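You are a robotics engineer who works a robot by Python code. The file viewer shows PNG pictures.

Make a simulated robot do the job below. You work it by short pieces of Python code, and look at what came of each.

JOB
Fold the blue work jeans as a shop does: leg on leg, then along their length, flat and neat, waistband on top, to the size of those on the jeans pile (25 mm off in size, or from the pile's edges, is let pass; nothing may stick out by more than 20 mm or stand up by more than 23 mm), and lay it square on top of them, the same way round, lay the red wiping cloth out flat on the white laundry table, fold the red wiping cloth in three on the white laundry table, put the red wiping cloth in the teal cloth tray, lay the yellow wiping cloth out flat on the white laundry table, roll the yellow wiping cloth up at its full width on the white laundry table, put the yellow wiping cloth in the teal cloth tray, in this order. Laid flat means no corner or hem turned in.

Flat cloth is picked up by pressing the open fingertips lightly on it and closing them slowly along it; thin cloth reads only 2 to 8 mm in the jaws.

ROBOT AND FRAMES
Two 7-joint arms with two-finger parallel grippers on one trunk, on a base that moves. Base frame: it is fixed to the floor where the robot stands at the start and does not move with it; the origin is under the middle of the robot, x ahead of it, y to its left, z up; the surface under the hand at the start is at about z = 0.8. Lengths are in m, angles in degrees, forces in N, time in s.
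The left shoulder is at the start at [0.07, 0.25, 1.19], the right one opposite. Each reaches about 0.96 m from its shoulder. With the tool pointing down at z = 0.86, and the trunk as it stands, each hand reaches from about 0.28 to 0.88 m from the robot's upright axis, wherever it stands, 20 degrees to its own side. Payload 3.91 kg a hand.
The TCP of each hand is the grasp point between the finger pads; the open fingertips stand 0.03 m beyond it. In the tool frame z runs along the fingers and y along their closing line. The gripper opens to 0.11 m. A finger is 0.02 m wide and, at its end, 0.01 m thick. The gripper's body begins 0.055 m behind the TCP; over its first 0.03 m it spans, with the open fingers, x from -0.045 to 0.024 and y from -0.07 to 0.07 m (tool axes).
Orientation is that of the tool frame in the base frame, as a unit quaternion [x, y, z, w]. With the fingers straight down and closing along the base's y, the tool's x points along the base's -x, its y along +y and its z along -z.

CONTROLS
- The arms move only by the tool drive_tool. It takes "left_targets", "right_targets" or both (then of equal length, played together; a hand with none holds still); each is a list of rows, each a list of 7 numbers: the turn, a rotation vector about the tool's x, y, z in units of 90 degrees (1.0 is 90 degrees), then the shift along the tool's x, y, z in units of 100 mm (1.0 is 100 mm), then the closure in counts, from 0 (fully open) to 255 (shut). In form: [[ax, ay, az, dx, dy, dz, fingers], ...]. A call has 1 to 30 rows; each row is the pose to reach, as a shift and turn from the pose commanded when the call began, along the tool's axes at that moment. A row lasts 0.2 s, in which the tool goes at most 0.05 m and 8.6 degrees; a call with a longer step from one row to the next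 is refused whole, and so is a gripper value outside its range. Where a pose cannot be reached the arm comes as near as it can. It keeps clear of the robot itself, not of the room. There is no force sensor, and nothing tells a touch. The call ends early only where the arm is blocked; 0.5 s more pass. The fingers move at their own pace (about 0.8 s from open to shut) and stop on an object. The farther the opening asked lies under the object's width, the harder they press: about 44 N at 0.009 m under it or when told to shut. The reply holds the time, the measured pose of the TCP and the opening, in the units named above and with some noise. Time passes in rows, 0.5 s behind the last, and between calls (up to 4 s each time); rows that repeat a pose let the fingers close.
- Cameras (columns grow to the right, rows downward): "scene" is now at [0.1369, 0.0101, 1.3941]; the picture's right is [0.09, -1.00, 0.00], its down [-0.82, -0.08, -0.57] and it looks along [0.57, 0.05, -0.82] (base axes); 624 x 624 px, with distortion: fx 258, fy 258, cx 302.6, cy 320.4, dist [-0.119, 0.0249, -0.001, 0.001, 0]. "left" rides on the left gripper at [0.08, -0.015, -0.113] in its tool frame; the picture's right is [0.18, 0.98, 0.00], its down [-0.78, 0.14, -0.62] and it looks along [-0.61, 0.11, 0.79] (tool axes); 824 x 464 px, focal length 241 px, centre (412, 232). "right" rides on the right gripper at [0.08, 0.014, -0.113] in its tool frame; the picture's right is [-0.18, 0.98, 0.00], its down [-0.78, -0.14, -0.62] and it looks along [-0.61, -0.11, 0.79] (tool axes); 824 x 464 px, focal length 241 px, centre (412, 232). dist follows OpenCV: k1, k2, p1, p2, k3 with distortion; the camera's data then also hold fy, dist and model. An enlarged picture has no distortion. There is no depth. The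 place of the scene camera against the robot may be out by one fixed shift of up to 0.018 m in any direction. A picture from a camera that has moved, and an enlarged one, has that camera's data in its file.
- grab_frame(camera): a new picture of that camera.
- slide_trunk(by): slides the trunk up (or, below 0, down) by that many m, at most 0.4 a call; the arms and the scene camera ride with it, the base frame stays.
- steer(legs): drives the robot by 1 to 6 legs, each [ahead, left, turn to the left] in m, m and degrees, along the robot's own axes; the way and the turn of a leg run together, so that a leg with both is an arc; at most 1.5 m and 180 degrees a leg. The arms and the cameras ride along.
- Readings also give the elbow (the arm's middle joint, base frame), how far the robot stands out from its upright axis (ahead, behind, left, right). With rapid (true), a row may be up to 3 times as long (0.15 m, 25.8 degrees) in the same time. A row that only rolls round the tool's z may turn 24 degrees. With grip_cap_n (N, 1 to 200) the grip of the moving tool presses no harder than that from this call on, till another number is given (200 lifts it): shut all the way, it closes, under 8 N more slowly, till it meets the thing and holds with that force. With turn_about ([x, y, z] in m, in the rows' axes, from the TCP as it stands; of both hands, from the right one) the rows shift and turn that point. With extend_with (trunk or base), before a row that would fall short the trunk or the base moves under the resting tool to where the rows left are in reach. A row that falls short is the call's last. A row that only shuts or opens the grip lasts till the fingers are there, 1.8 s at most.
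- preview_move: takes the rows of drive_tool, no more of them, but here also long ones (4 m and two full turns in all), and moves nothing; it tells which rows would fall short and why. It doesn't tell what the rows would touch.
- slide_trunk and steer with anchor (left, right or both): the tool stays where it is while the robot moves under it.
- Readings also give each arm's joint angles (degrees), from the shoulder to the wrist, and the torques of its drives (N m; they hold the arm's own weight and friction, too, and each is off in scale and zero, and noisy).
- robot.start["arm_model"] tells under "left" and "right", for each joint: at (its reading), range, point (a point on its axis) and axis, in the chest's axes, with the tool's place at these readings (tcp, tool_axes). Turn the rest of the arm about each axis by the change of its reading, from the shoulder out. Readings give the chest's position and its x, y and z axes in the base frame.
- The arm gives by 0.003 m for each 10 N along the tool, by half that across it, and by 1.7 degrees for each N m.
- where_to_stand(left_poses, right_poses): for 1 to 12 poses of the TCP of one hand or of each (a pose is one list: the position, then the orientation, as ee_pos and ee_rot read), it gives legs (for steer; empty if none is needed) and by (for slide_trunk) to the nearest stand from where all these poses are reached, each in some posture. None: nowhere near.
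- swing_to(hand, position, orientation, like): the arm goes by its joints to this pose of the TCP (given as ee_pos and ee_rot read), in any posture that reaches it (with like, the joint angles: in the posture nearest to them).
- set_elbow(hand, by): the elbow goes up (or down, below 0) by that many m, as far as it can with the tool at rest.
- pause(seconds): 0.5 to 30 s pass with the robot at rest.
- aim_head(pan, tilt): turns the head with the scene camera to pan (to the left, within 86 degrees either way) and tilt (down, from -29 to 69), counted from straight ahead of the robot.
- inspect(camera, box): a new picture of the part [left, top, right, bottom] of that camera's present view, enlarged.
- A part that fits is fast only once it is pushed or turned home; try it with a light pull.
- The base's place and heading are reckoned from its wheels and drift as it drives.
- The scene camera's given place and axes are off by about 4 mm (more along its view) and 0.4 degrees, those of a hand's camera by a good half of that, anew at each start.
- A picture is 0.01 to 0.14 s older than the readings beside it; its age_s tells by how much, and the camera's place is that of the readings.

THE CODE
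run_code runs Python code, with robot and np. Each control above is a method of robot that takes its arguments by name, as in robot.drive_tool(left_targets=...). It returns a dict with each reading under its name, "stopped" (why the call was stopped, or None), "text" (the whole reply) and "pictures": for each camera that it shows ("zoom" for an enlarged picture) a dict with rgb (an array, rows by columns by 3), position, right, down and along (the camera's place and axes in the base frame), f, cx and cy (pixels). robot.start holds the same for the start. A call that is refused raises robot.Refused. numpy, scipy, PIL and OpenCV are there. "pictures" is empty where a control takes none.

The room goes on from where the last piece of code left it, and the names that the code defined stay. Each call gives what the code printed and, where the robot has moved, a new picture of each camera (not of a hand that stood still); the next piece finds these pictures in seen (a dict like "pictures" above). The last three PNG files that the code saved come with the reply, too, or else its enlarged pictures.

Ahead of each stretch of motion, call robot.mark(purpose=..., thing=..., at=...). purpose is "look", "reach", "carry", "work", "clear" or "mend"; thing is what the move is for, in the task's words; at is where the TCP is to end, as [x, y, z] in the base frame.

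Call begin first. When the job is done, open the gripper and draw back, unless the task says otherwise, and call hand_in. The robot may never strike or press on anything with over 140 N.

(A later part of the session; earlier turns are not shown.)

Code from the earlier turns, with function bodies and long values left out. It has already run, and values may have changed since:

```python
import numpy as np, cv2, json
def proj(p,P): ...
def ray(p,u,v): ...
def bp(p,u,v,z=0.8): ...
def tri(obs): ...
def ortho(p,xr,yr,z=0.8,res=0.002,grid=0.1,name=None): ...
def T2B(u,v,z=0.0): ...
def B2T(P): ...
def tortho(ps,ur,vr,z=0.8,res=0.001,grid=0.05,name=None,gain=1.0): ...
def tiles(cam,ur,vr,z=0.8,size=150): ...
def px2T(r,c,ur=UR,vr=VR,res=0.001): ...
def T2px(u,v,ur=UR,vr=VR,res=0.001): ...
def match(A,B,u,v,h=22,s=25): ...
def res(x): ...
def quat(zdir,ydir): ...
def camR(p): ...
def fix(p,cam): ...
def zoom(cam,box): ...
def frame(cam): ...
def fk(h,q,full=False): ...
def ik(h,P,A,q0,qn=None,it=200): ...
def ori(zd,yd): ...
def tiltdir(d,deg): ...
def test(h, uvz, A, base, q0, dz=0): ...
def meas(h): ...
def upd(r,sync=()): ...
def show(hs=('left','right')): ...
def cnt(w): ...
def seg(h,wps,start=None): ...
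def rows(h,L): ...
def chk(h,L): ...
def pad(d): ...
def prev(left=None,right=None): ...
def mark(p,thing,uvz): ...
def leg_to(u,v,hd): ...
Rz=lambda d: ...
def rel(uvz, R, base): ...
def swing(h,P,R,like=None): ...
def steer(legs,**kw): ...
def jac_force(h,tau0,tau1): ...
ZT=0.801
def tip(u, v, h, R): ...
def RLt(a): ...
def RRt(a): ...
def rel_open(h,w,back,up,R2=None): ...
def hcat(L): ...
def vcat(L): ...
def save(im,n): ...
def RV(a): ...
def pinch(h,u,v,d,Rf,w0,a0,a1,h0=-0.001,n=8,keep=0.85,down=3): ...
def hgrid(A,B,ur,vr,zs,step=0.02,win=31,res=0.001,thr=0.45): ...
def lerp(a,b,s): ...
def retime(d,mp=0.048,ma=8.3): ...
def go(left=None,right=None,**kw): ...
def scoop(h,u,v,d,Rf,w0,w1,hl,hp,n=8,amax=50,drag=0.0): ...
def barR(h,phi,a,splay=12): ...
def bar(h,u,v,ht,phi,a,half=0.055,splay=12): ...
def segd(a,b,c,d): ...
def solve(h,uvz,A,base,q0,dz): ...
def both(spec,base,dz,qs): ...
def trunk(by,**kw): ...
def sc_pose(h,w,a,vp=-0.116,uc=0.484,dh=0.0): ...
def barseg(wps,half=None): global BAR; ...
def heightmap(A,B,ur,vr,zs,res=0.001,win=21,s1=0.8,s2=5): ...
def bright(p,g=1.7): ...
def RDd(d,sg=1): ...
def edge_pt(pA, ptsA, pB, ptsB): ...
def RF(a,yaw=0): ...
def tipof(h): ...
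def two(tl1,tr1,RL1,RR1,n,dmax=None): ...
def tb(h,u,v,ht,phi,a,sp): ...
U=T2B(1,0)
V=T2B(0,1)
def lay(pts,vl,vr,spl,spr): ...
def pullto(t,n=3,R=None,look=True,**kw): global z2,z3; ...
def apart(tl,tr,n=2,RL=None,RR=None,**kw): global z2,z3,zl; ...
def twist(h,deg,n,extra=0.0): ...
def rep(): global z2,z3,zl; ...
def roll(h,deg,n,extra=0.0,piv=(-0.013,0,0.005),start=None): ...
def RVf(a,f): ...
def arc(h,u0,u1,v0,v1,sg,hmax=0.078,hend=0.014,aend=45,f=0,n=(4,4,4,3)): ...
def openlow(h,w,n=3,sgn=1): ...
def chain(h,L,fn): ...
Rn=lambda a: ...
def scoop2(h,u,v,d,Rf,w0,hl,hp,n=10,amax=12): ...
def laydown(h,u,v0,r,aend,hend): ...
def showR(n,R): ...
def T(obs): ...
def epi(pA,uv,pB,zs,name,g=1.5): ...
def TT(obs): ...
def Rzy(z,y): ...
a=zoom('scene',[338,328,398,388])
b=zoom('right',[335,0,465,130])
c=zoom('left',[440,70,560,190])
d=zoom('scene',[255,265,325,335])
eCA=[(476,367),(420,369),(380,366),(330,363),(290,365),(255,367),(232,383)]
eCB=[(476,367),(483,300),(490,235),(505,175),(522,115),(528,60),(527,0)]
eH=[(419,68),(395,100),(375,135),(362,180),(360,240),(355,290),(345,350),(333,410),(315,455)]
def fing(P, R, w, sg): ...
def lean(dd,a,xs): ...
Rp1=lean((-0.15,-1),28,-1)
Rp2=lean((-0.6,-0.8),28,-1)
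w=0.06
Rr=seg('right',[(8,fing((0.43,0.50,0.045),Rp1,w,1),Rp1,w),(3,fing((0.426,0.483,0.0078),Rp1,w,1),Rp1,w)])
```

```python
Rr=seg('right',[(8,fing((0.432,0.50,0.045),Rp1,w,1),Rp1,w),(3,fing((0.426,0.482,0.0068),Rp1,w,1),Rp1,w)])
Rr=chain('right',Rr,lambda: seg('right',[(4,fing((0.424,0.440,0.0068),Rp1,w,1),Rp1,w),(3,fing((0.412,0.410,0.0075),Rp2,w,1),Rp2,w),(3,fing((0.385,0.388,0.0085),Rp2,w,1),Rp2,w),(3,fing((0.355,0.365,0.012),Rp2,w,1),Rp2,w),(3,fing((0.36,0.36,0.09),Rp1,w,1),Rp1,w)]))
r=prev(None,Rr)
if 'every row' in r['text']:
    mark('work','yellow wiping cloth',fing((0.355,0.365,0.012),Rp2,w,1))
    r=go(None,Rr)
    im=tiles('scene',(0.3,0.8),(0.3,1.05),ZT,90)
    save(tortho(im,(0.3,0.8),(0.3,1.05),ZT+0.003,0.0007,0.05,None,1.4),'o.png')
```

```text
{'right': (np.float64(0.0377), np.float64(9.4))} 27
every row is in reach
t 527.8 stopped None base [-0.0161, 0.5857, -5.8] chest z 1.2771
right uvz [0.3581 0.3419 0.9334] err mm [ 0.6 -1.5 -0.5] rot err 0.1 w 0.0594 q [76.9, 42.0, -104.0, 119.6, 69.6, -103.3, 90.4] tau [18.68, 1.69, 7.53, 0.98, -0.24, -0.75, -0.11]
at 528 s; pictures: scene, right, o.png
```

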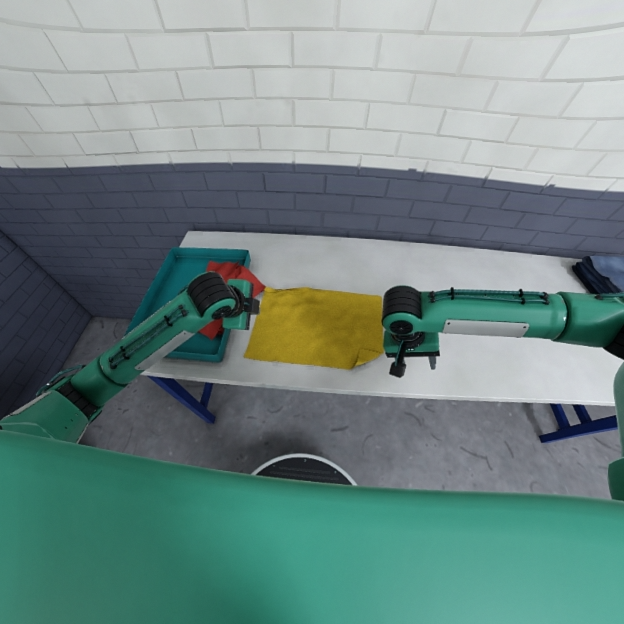

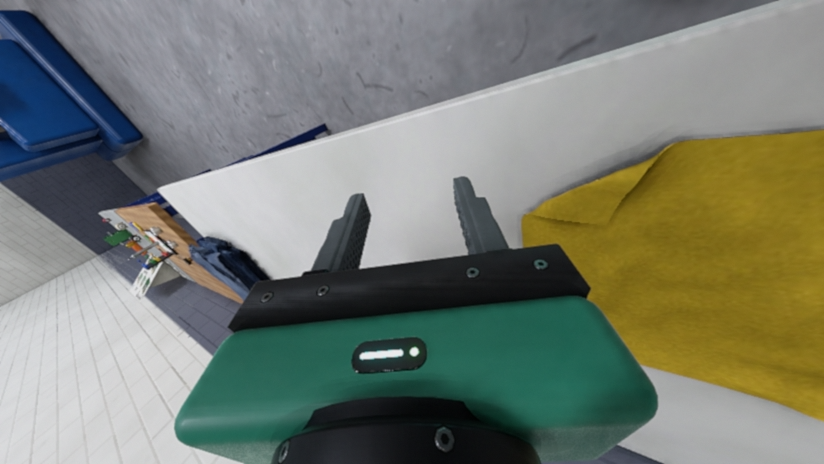

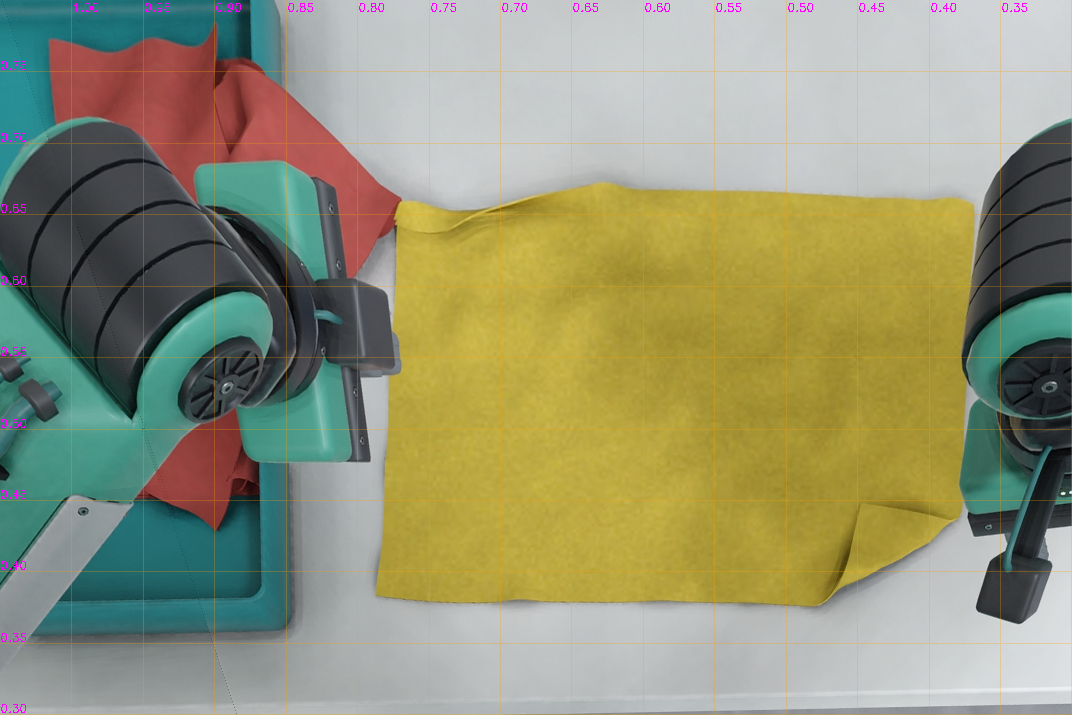

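```python
a2=zoom('scene',[338,328,398,388]); b2=zoom('right',[515,120,695,260])
save(bright(a2,1.4),'z1.png'); save(bright(b2,1.5),'z2.png')
```

```text
at 528 s; pictures: z1.png, z2.png
```

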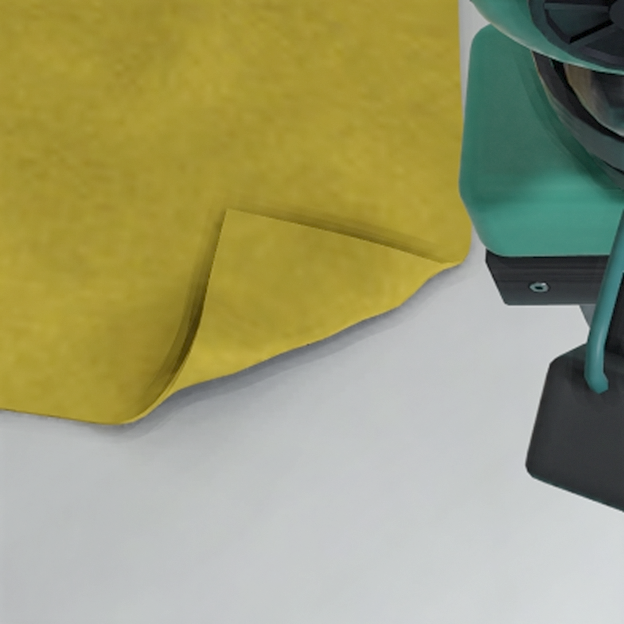

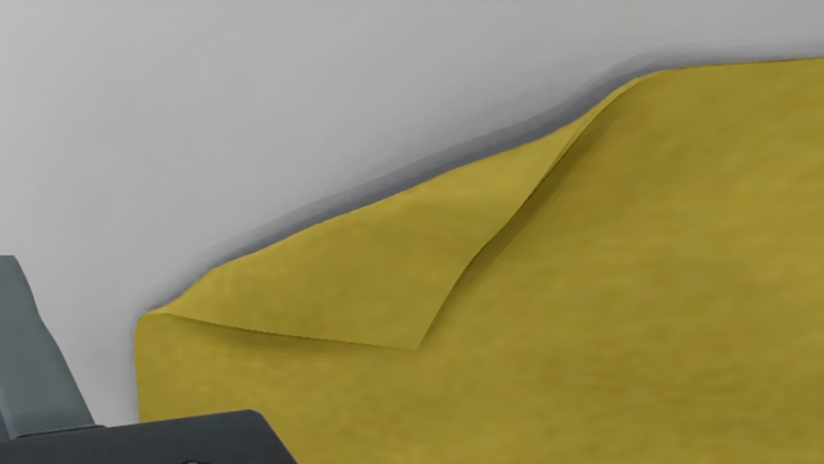

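```python
print('C',TT([(a2,226,208),(b2,417,350)]))
print('foldR',TT([(a2,459,263),(b2,148,313)]))
print('kink',TT([(a2,402,304),(b2,213,269)]))
print('foldL',TT([(a2,125,423),(b2,655,71)]))
eCB=[(417,350),(440,310),(470,262),(510,220),(545,177),(580,130),(610,97),(640,77)]
for p in [(217,245),(206,290),(197,330),(185,362),(168,390),(150,410)]: print('CB',edge_pt(a2,[p],b2,eCB))
eCA=[(417,350),(350,343),(290,337),(230,328),(175,316),(150,313)]
for p in [(280,219),(340,233),(400,251),(435,262)]: print('CA',edge_pt(a2,[p],b2,eCA))
```

```text
C (array([0.4503, 0.447 , 0.0014]), np.float64(0.001))
foldR (array([0.4362, 0.3811, 0.0056]), np.float64(0.0007))
kink (array([0.4217, 0.3984, 0.0047]), np.float64(0.0005))
foldL (array([0.3783, 0.4775, 0.0019]), np.float64(0.0008))
CB [(array([0.436, 0.45 , 0.803]), 0.0001)]
CB [(array([0.42 , 0.455, 0.806]), 0.0001)]
CB [(array([0.402, 0.459, 0.816]), 0.0)]
CB [(array([0.391, 0.463, 0.817]), 0.0001)]
CB [(array([0.384, 0.467, 0.814]), 0.0)]
CB [(array([0.378, 0.472, 0.812]), 0.0)]
CA [(array([0.437, 0.436, 0.821]), 0.0)]
CA [(array([0.431, 0.42 , 0.827]), 0.0)]
CA [(array([0.421, 0.407, 0.836]), 0.0)]
CA [(array([0.419, 0.397, 0.836]), 0.0)]
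at 528 s; pictures: none, as the robot has not moved
```

```python
Rp3=lean((0.15,-1),30,-1)
Rr=seg('right',[(4,fing((0.385,0.47,0.06),Rp3,w,1),Rp3,w),(3,fing((0.394,0.492,0.0058),Rp3,w,1),Rp3,w)])
Rr=chain('right',Rr,lambda: seg('right',[(4,fing((0.402,0.447,0.0058),Rp3,w,1),Rp3,w)]))
r=prev(None,Rr)
if 'every row' in r['text']:
    mark('mend','yellow wiping cloth',fing((0.402,0.447,0.0058),Rp3,w,1))
    r=go(None,Rr)
    b2=zoom('right',[380,110,580,250]); save(bright(b2,1.5),'z2.png')
```

```text
{'right': (np.float64(0.0389), np.float64(4.3))} 11
every row is in reach
t 531.1 stopped None base [-0.0161, 0.5857, -5.8] chest z 1.279
right uvz [0.4046 0.432  0.8505] err mm [0.3 0.1 0.2] rot err 0.4 w 0.0594 q [74.7, 23.4, -113.0, 103.2, 62.2, -95.7, 80.6] tau [22.19, 1.58, 6.83, 1.58, -0.46, -0.72, -0.22]
at 531 s; pictures: scene, right, z2.png
```

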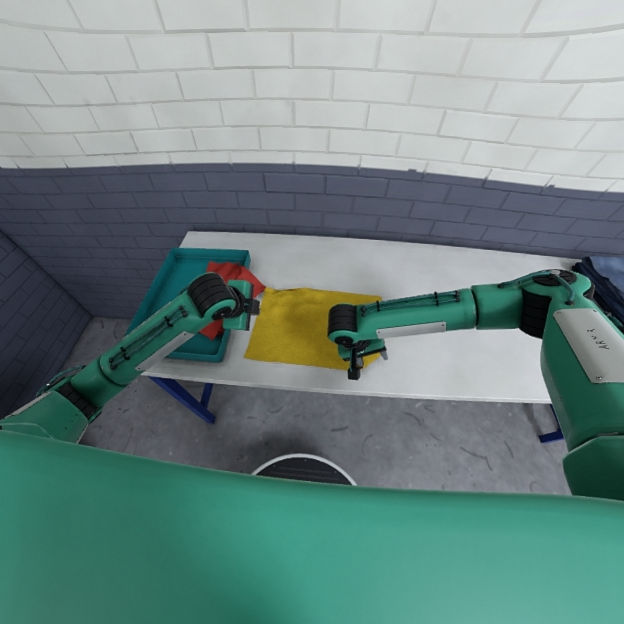

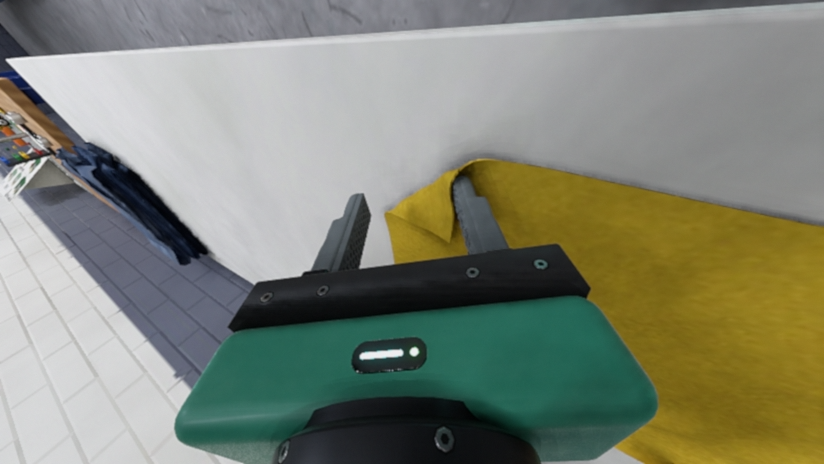

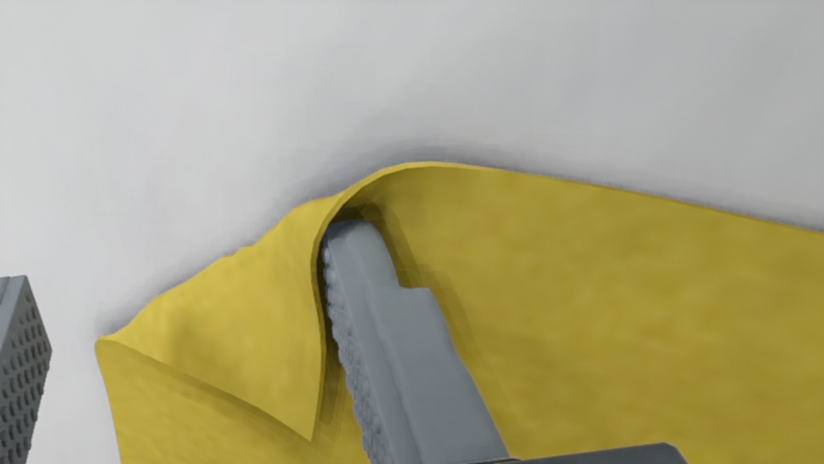

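```python
Rp4=lean((-0.2,-1),30,-1)
Rr=seg('right',[(3,fing((0.409,0.418,0.0058),Rp3,w,1),Rp3,w),(3,fing((0.402,0.392,0.0062),Rp4,w,1),Rp4,w),(3,fing((0.378,0.372,0.007),Rp4,w,1),Rp4,w),(2,fing((0.352,0.352,0.012),Rp4,w,1),Rp4,w),(4,fing((0.38,0.33,0.10),RV(-10),w,1),RV(-10),w)])
r=prev(None,Rr)
if 'every row' in r['text']:
    mark('mend','yellow wiping cloth',fing((0.352,0.352,0.012),Rp4,w,1))
    r=go(None,Rr)
    im=tiles('scene',(0.3,0.8),(0.3,1.05),ZT,90)
    save(tortho(im,(0.3,0.8),(0.3,1.05),ZT+0.003,0.0007,0.05,None,1.4),'o.png')
```

```text
{'right': (np.float64(0.0352), np.float64(6.6))} 15
every row is in reach
t 535.3 stopped None base [-0.0161, 0.5857, -5.8] chest z 1.2759
right uvz [0.3797 0.2998 0.9365] err mm [-0.3 -1.  -0.1] rot err 0.4 w 0.0594 q [82.7, 56.3, -107.1, 122.1, 69.8, -82.0, 70.4] tau [17.14, 1.28, 8.08, 0.53, -0.23, -0.54, -0.15]
at 535 s; pictures: scene, right, o.png
```

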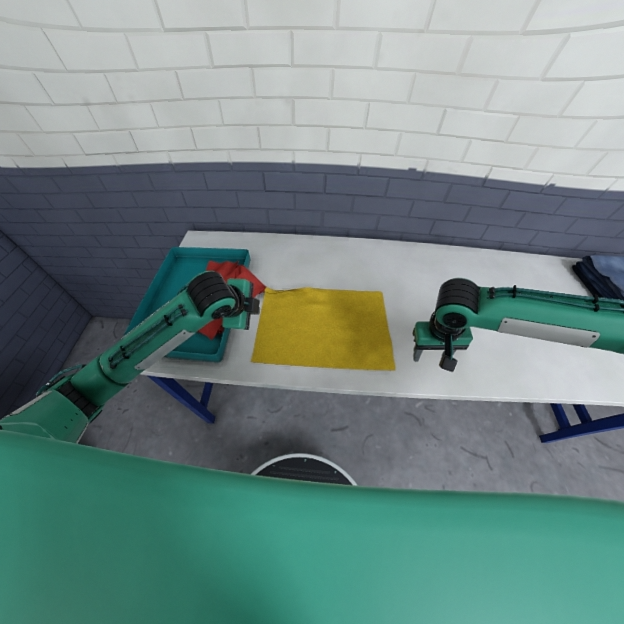

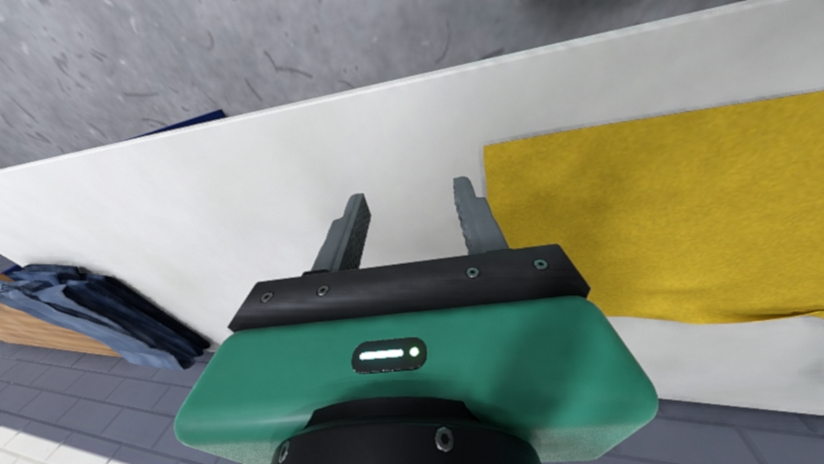

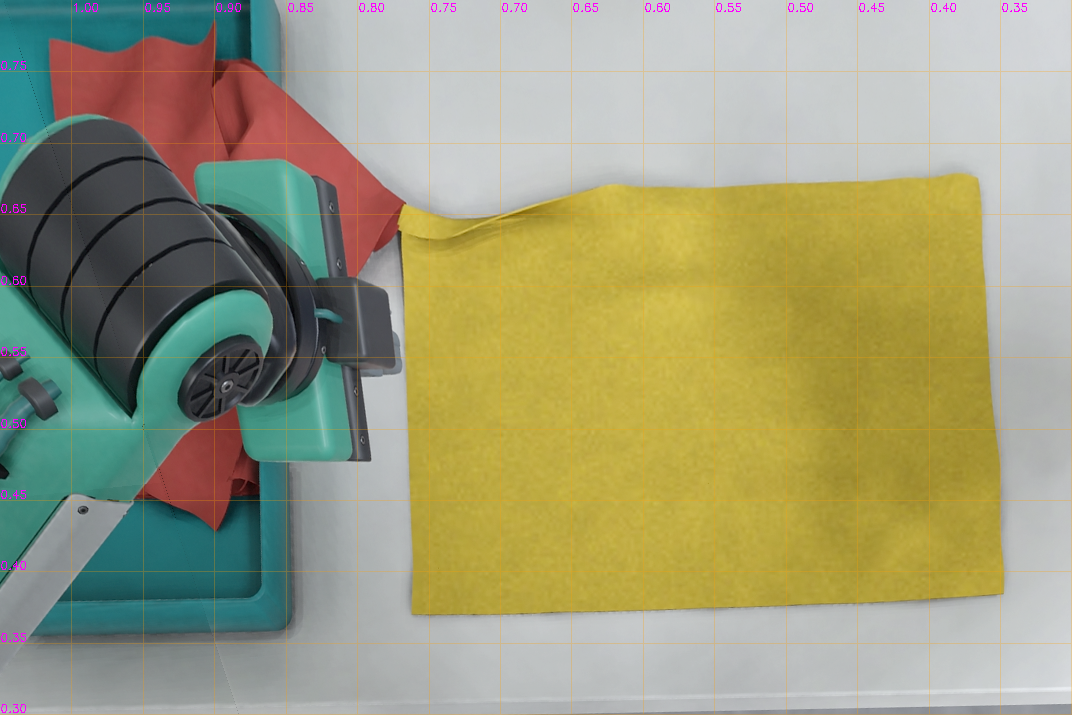

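```python
Rq=lean((1,1),20,1); showR('Rq',Rq)
L=seg('left',[(6,tip(0.605,0.675,0.045,Rq),Rq,0.0),(2,tip(0.615,0.668,0.0068,Rq),Rq,0.0)])
L=chain('left',L,lambda: seg('left',[(3,tip(0.632,0.698,0.0068,Rq),Rq,0.0),(2,tip(0.641,0.722,0.0068,Rq),Rq,0.0)]))
r=prev(L,None)
if 'every row' in r['text']:
    mark('work','yellow wiping cloth',tip(0.641,0.722,0.0068,Rq))
    r=go(L,None)
    b2=zoom('left',[330,100,510,240]); save(bright(b2,1.5),'z2.png')
```

```text
Rq x [-0.71  0.71  0.  ] y [0.66 0.66 0.34] z [ 0.24  0.24 -0.94]
{'left': (np.float64(0.0426), np.float64(8.5))} 13
every row is in reach
t 538.6 stopped None base [-0.0161, 0.5857, -5.8] chest z 1.2748
left uvz [0.6348 0.7134 0.8331] err mm [ 1.  -1.3 -2.9] rot err 0.3 w 0.0 q [42.7, 7.1, -42.8, 66.4, 12.1, -92.0, -11.8] tau [25.18, -1.53, 4.16, 7.26, -0.6, 0.3, -0.01]
at 539 s; pictures: scene, left, z2.png
```

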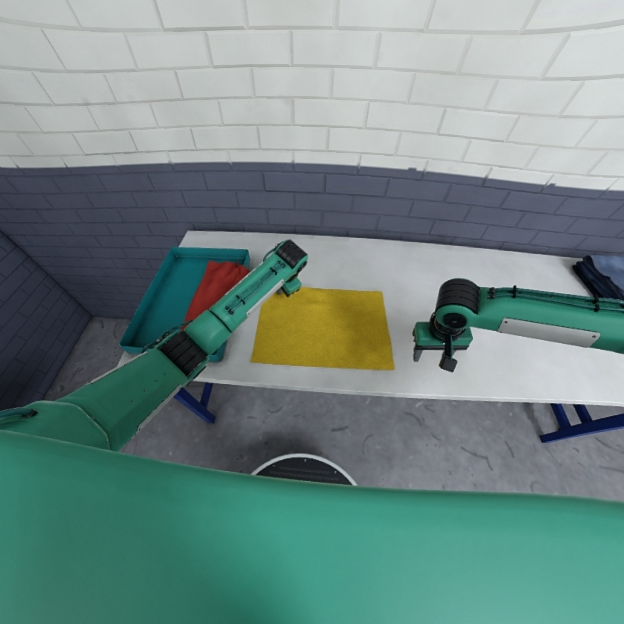

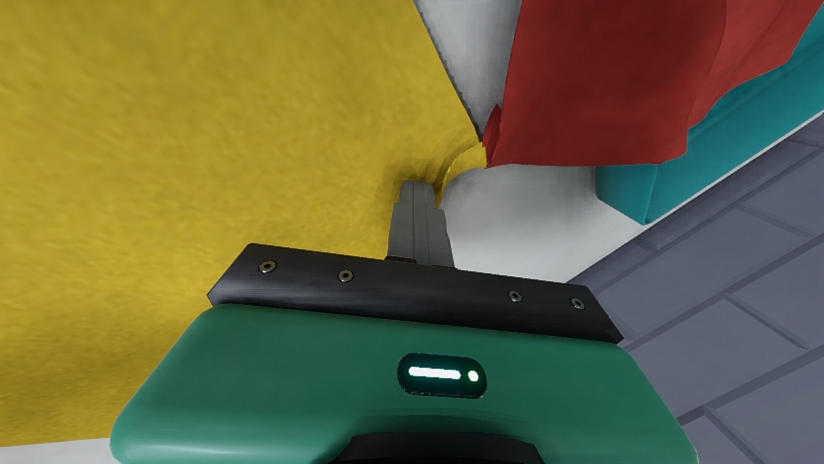

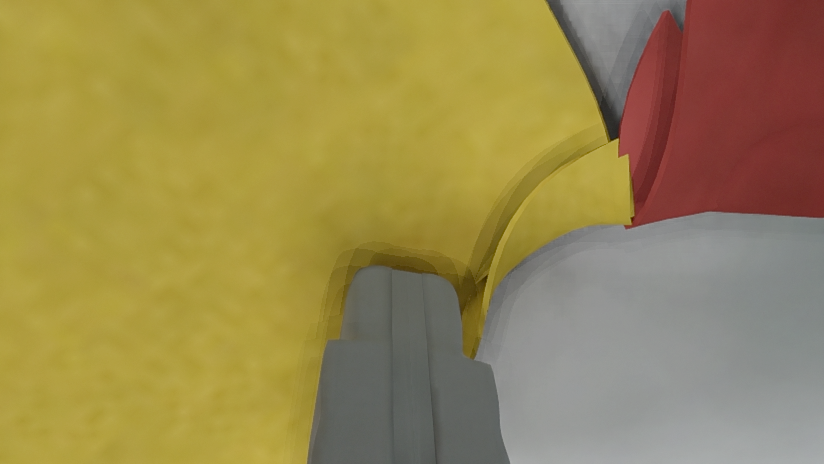

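```python
for n,p,hh in [('Q',(617,139),0.008),('Y1',(632,224),0.02),('edge1',(545,183),0.012),('edge2',(500,245),0.018),('edge3',(485,310),0.02),('fold1',(570,232),0.006),('fold2',(510,275),0.004),('BQ',(547,0),0.002),('BQ2',(608,135),0.005),('redc',(668,10),0.005)]:
    print(n,np.round(B2T(bp(b2,p[0],p[1],ZT+hh)),3))
print(tipof('left'))
```

```text
Q [0.645 0.777 0.809]
Y1 [0.654 0.769 0.821]
edge1 [0.64  0.76  0.813]
edge2 [0.64  0.747 0.819]
edge3 [0.648 0.737 0.821]
fold1 [0.658 0.761 0.807]
fold2 [0.659 0.747 0.805]
BQ [0.617 0.777 0.803]
BQ2 [0.646 0.777 0.806]
redc [0.632 0.795 0.806]
[0.641  0.722  0.8078]
at 539 s; pictures: none, as the robot has not moved
```

```python
L=seg('left',[(2,tip(0.651,0.742,0.0085,Rq),Rq,0.0),(2,tip(0.660,0.758,0.0085,Rq),Rq,0.0),(2,tip(0.676,0.766,0.0085,Rq),Rq,0.0)])
r=prev(L,None)
if 'every row' in r['text']:
    mark('work','yellow wiping cloth',tip(0.676,0.766,0.0085,Rq))
    r=go(L,None)
    b2=zoom('left',[330,100,510,240]); save(bright(b2,1.5),'z2.png')
```

```text
{'left': (np.float64(0.0118), 0)} 6
every row is in reach
t 541.0 stopped None base [-0.0161, 0.5857, -5.8] chest z 1.2748
left uvz [0.6691 0.7586 0.8373] err mm [ 0.3 -0.1 -0.4] rot err 0.3 w 0.0 q [46.0, 8.8, -40.9, 60.0, 14.0, -87.8, -16.5] tau [25.79, 0.78, 4.09, 7.41, -0.55, 0.27, 0.06]
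at 541 s; pictures: scene, left, z2.png
```

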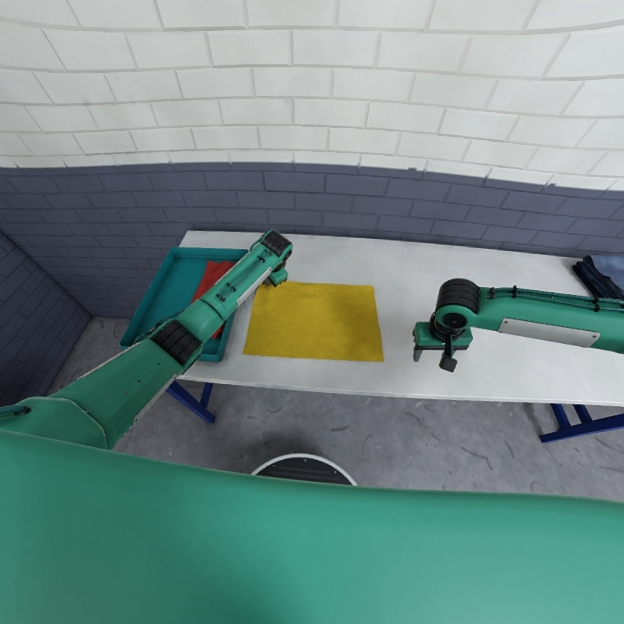

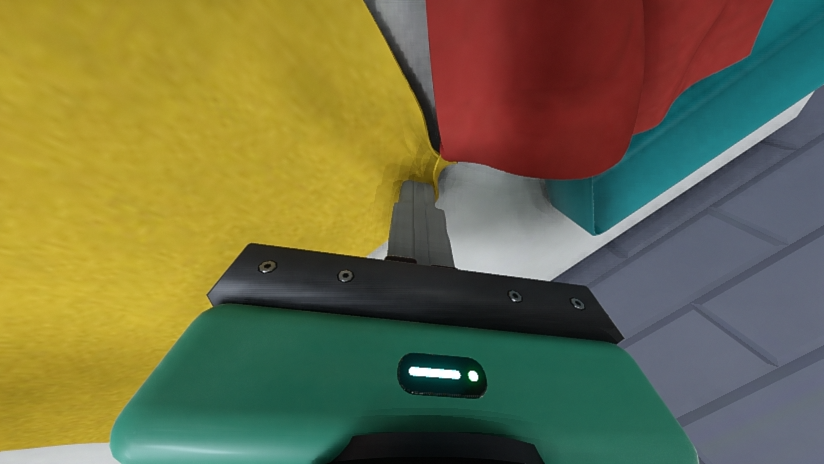

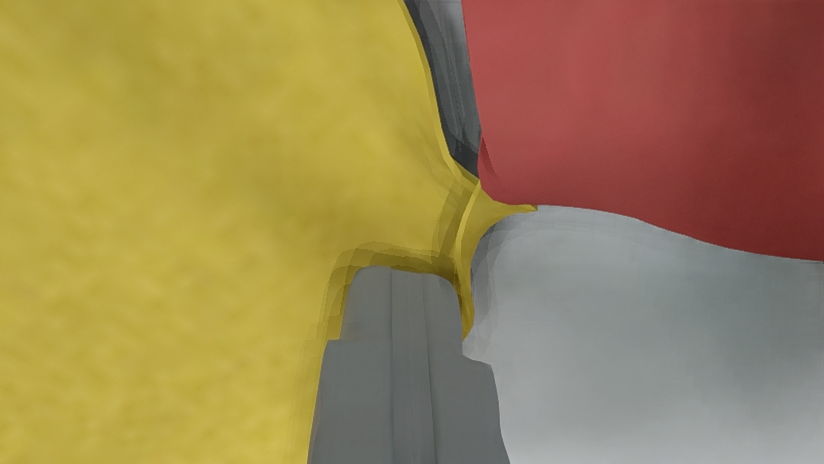

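```python
b3=zoom('left',[410,135,480,185]); save(bright(b3,1.7),'z2.png')
b4=zoom('right',[600,200,824,400]); save(bright(b4,1.7),'z3.png')
```

```text
at 541 s; pictures: z2.png, z3.png
```

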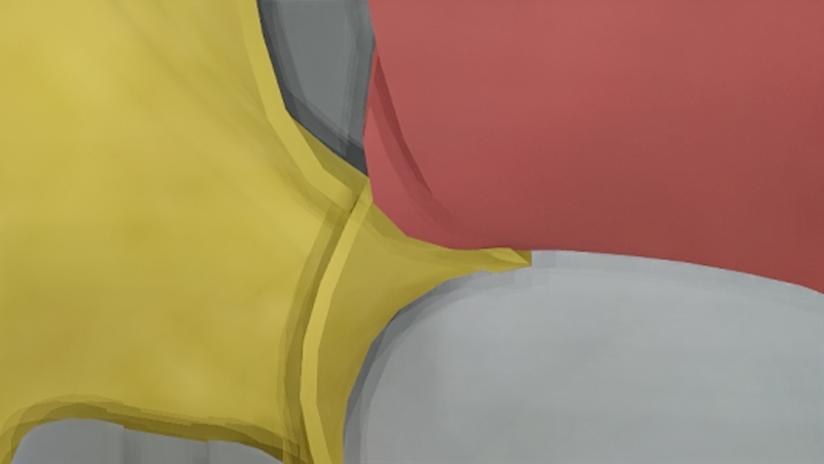

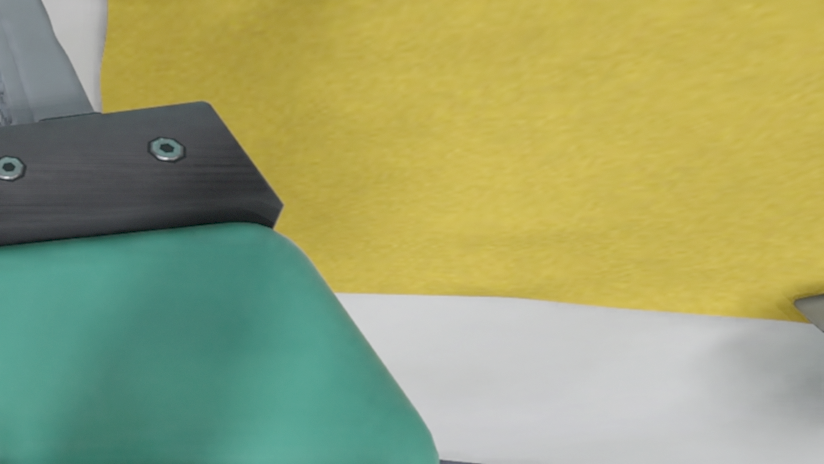

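```python
RLp=barR('left',0,12,10)
RRp=barR('right',-25,10,42); showR('RRp',RRp)
L=seg('left',[(2,tip(0.668,0.760,0.035,Rq),Rq,0.0),(10,tip(0.665,0.785,0.075,RLp),RLp,0.0)])
Rr=seg('right',[(12,tip(0.585,0.615,0.03,RRp),RRp,0.0)])
r=prev(L,Rr)
if 'every row' in r['text']:
    mark('mend','yellow wiping cloth',tip(0.585,0.615,0.03,RRp))
    r=go(L,Rr)
```

```text
RRp x [-0.21 -0.72 -0.66] y [-0.89  0.42 -0.17] z [ 0.4   0.55 -0.73]
{'left': (np.float64(0.0165), np.float64(4.9)), 'right': (np.float64(0.0304), np.float64(6.8))} 12
every row is in reach
t 544.7 stopped None base [-0.0161, 0.5857, -5.8] chest z 1.2777
left uvz [0.6585 0.7905 0.9043] err mm [-0.4  0.3 -0.6] rot err 0.4 w 0.0 q [46.3, 20.6, -36.2, 71.3, 43.6, -86.6, -66.0] tau [24.69, 3.79, 5.64, 7.35, -0.25, 0.37, 0.11]
right uvz [0.574  0.5983 0.8543] err mm [ 1.  -0.1  1.3] rot err 0.2 w 0.0 q [74.0, 22.8, -110.2, 85.0, 49.7, -23.2, 20.3] tau [25.65, 0.81, 8.54, 0.1, -0.38, 0.28, -0.17]
at 545 s; pictures: scene, right, left
```

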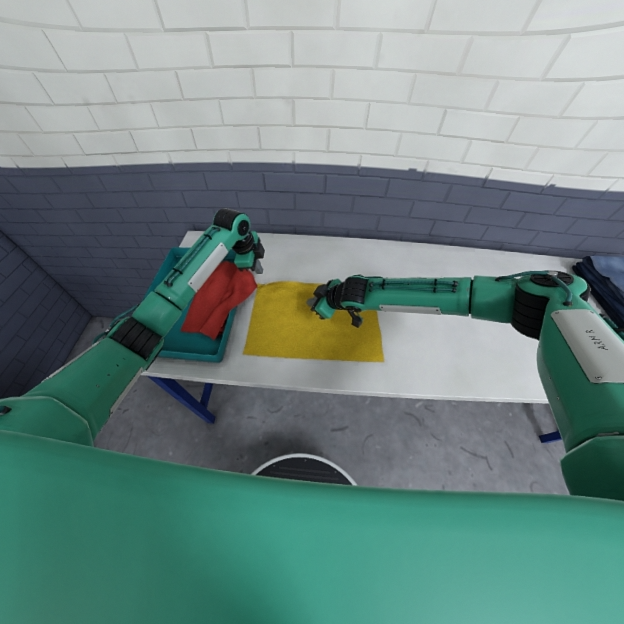

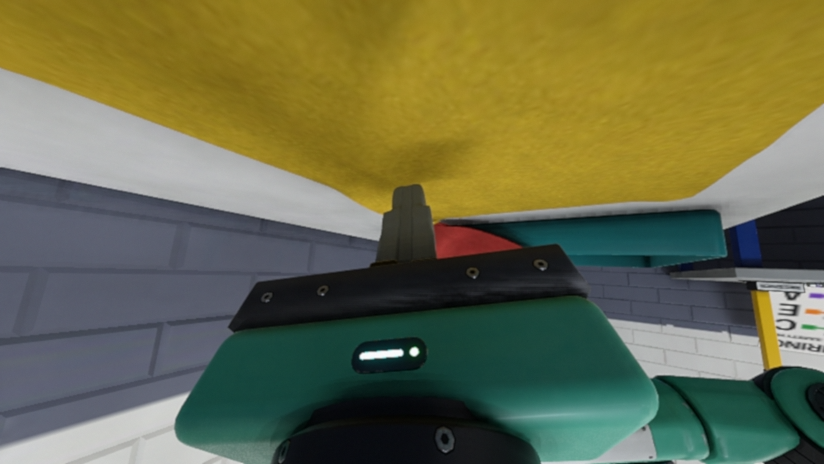

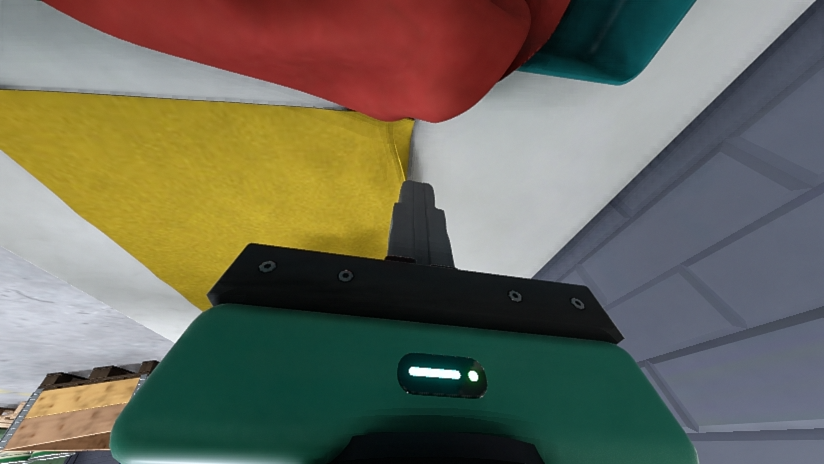

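```python
a=zoom('scene',[238,262,288,312]); c=zoom('left',[350,95,460,185]); b=zoom('right',[400,190,490,250])
save(bright(a,1.5),'z1.png'); save(bright(c,1.6),'z2.png'); save(bright(b,1.6),'z3.png')
```

```text
at 545 s; pictures: z1.png, z2.png, z3.png
```

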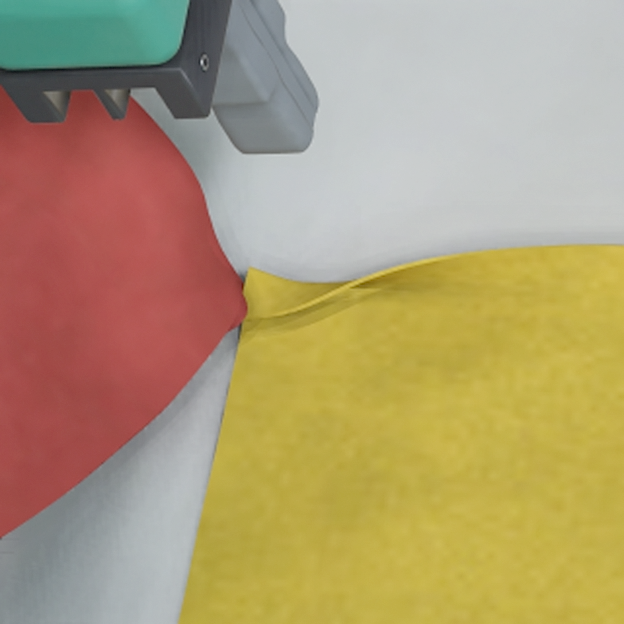

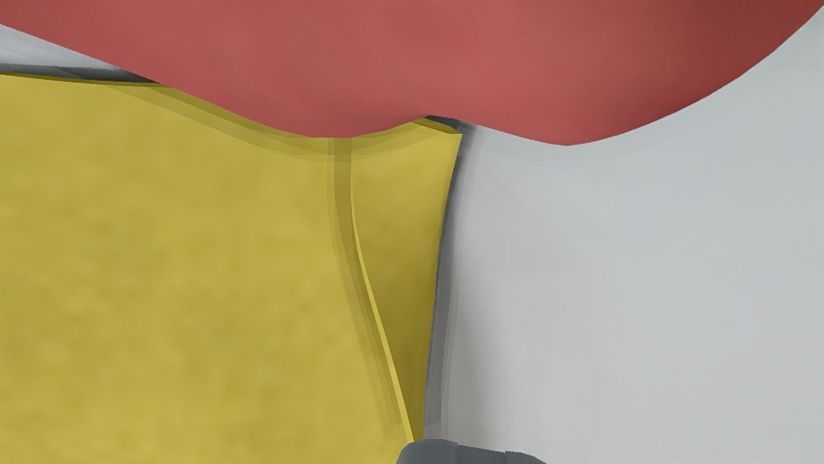

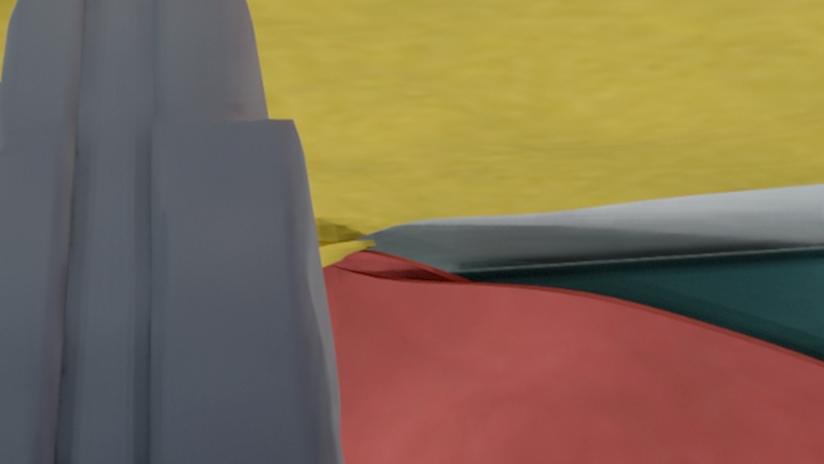

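```python
print('Y1',TT([(a,248,268),(c,461,133)]))
print('Q',TT([(a,243,321),(b,374,243)]))
eH=[(351,139),(352,200),(360,250),(378,310),(398,380),(414,440)]
for p in [(262,318),(290,312),(320,298),(350,284),(385,270),(420,260)]: print('hem',edge_pt(a,[p],c,eH))
eF=[(461,133),(447,190),(437,270),(430,350),(424,435)]
for p in [(270,274),(300,282),(335,284)]: print('fold',edge_pt(a,[p],c,eF))
for p in [(240,340),(225,410),(180,620),(450,255),(600,245)]: print(np.round(B2T(bp(a,p[0],p[1],ZT+0.002)),3))
```

```text
Y1 (array([0.6758, 0.8027, 0.0029]), np.float64(0.0012))
Q (array([0.657 , 0.8007, 0.0024]), np.float64(0.0016))
hem [(array([0.66 , 0.797, 0.799]), 0.0)]
hem [(array([0.661, 0.789, 0.802]), 0.0)]
hem [(array([0.664, 0.78 , 0.806]), 0.0)]
hem [(array([0.667, 0.772, 0.809]), 0.0)]
hem [(array([0.671, 0.762, 0.811]), 0.0)]
hem [(array([0.675, 0.752, 0.813]), 0.0)]
fold [(array([0.678, 0.799, 0.798]), 0.0)]
fold [(array([0.679, 0.79 , 0.795]), 0.0)]
fold [(array([0.679, 0.78 , 0.795]), 0.0)]
[0.648 0.8   0.803]
[0.622 0.799 0.803]
[0.55  0.796 0.803]
[0.686 0.747 0.803]
[0.695 0.704 0.803]
at 545 s; pictures: none, as the robot has not moved
```

```python
RLq=lean((1,0.0),30,1); showR('RLq',RLq)
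RRp2=barR('right',-15,10,42)
wq=0.05
Rr=seg('right',[(5,tip(0.535,0.760,0.03,RRp2),RRp2,0.0),(3,tip(0.535,0.768,0.0065,RRp2),RRp2,0.0)])
L=seg('left',[(5,fing((0.632,0.781,0.035),RLq,wq,-1),RLq,wq),(3,fing((0.642,0.782,0.0056),RLq,wq,-1),RLq,wq)])
L=chain('left',L,lambda: seg('left',[(3,fing((0.662,0.784,0.0056),RLq,wq,-1),RLq,wq),(2,fing((0.675,0.785,0.009),RLq,wq,-1),RLq,wq)]))
Rr=Rr+[Rr[-1]]*(len(L)-len(Rr))
r=prev(L,Rr)
```

```text
RLq x [0. 1. 0.] y [ 0.87 -0.    0.5 ] z [ 0.5   0.   -0.87]
{'left': (np.float64(0.0122), np.float64(4.1)), 'right': (np.float64(0.0453), np.float64(2.0))} 13
every row is in reach
at 545 s; pictures: scene
```

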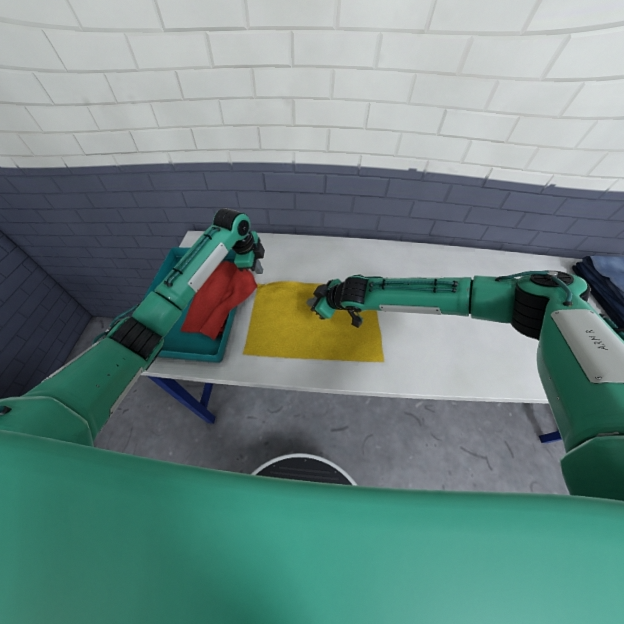

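```python
Rr=seg('right',[(5,tip(0.48,0.755,0.03,RRp2),RRp2,0.0),(3,tip(0.475,0.768,0.0065,RRp2),RRp2,0.0)])
Rr=Rr+[Rr[-1]]*(len(L)-len(Rr))
r=prev(L,Rr)
if 'every row' in r['text']:
    mark('mend','yellow wiping cloth',fing((0.675,0.785,0.009),RLq,wq,-1))
    r=go(L,Rr)
    c=zoom('left',[300,100,480,240]); save(bright(c,1.6),'z2.png')
```

```text
{'left': (np.float64(0.0122), np.float64(4.1)), 'right': (np.float64(0.0506), np.float64(2.0))} 13
every row is in reach
t 547.9 stopped None base [-0.0161, 0.5857, -5.8] chest z 1.2784
left uvz [0.6848 0.7847 0.8516] err mm [-1.1 -0.3  0.6] rot err 0.2 w 0.0501 q [42.0, 19.5, -42.4, 71.0, 24.3, -68.5, -58.7] tau [24.21, 4.33, 6.13, 7.22, -0.62, 0.71, 0.02]
right uvz [0.4663 0.7492 0.8301] err mm [ 0.2 -0.4  0.6] rot err 0.3 w 0.0 q [66.2, 8.5, -107.1, 85.1, 37.7, -31.0, 26.0] tau [19.47, -0.84, 5.95, 1.98, -0.11, -0.23, -0.16]
at 548 s; pictures: scene, right, left, z2.png
```

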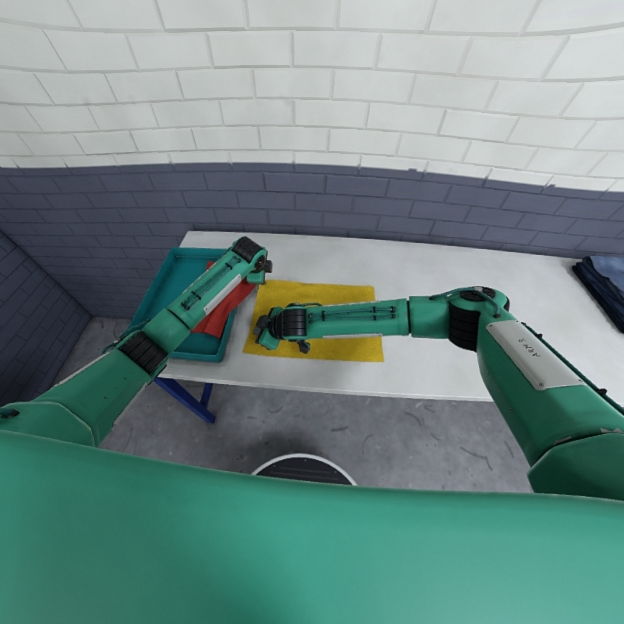

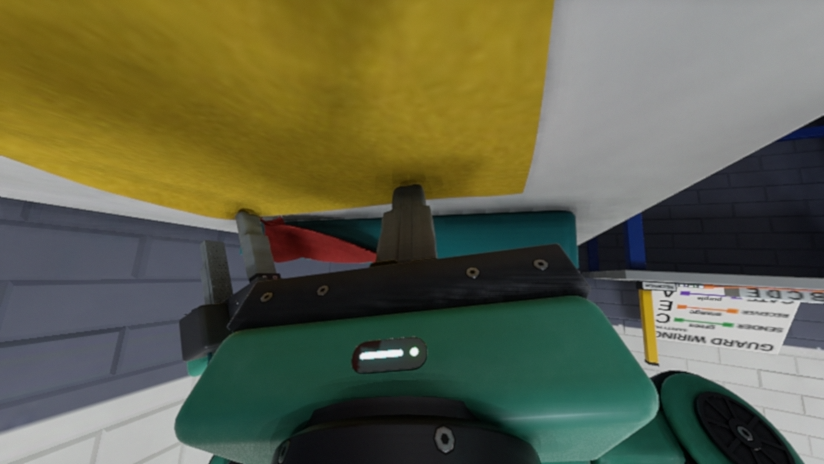

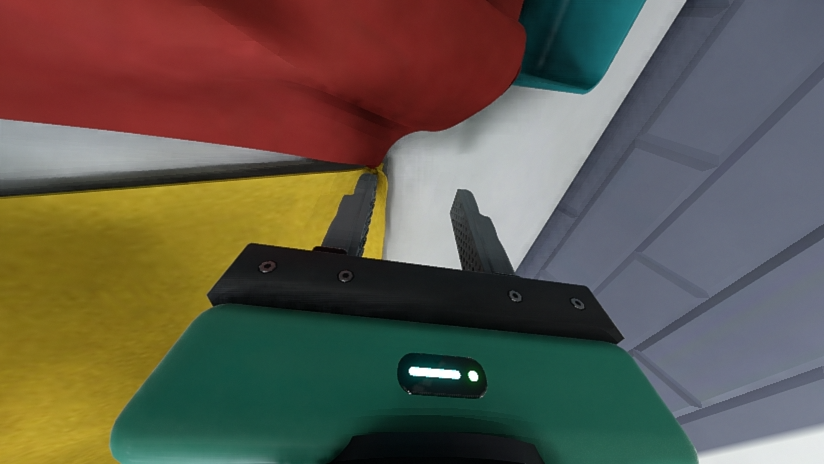

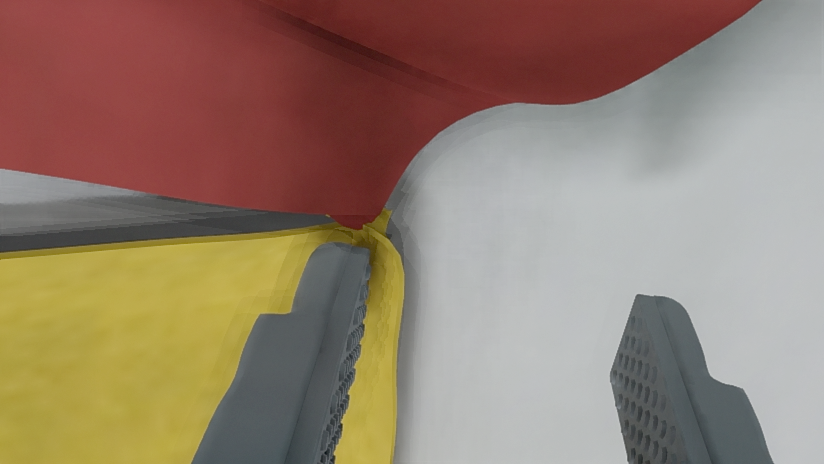

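```python
c=zoom('left',[345,145,405,195]); save(bright(c,1.8),'z2.png')
b=zoom('right',[200,180,310,260]); save(bright(b,1.8),'z3.png')
print(np.round(B2T(bp(c,412,232,ZT+0.006)),3))
```

```text
[0.68  0.794 0.807]
at 548 s; pictures: z2.png, z3.png
```

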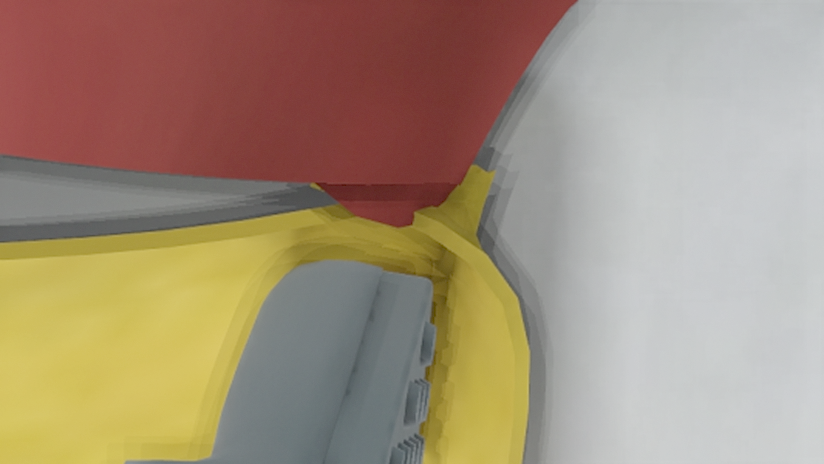

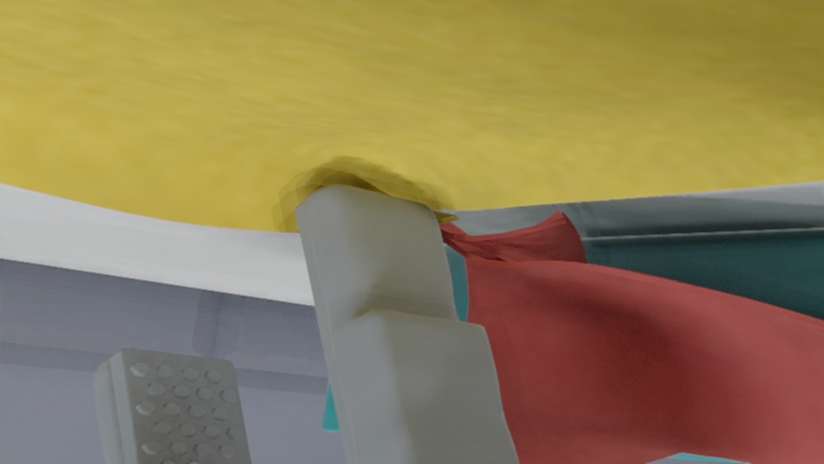

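```python
F=lambda u,v,h: fing((u,v,h),RLq,wq,-1)
L=seg('left',[(2,F(0.652,0.788,0.0075),RLq,wq),(2,F(0.646,0.801,0.005),RLq,wq)])
L=chain('left',L,lambda: seg('left',[(3,F(0.668,0.802,0.0058),RLq,wq),(2,F(0.681,0.802,0.013),RLq,wq),(2,F(0.695,0.801,0.013),RLq,wq)]))
r=prev(L,None)
if 'every row' in r['text']:
    mark('mend','yellow wiping cloth',F(0.695,0.801,0.013))
    r=go(L,None)
    c=zoom('left',[320,120,440,220]); save(bright(c,1.8),'z2.png')
    b=zoom('right',[200,180,310,260]); save(bright(b,1.8),'z3.png')
```

```text
{'left': (np.float64(0.0143), np.float64(0.0))} 11
every row is in reach
t 550.6 stopped None base [-0.0161, 0.5857, -5.8] chest z 1.2784
left uvz [0.7066 0.7992 0.8558] err mm [ 0.6 -1.8  0.8] rot err 0.2 w 0.0501 q [44.4, 19.2, -41.9, 66.5, 26.1, -66.8, -61.6] tau [25.2, 4.03, 5.56, 7.31, -0.58, 0.81, 0.11]
at 551 s; pictures: scene, left, z2.png, z3.png
```

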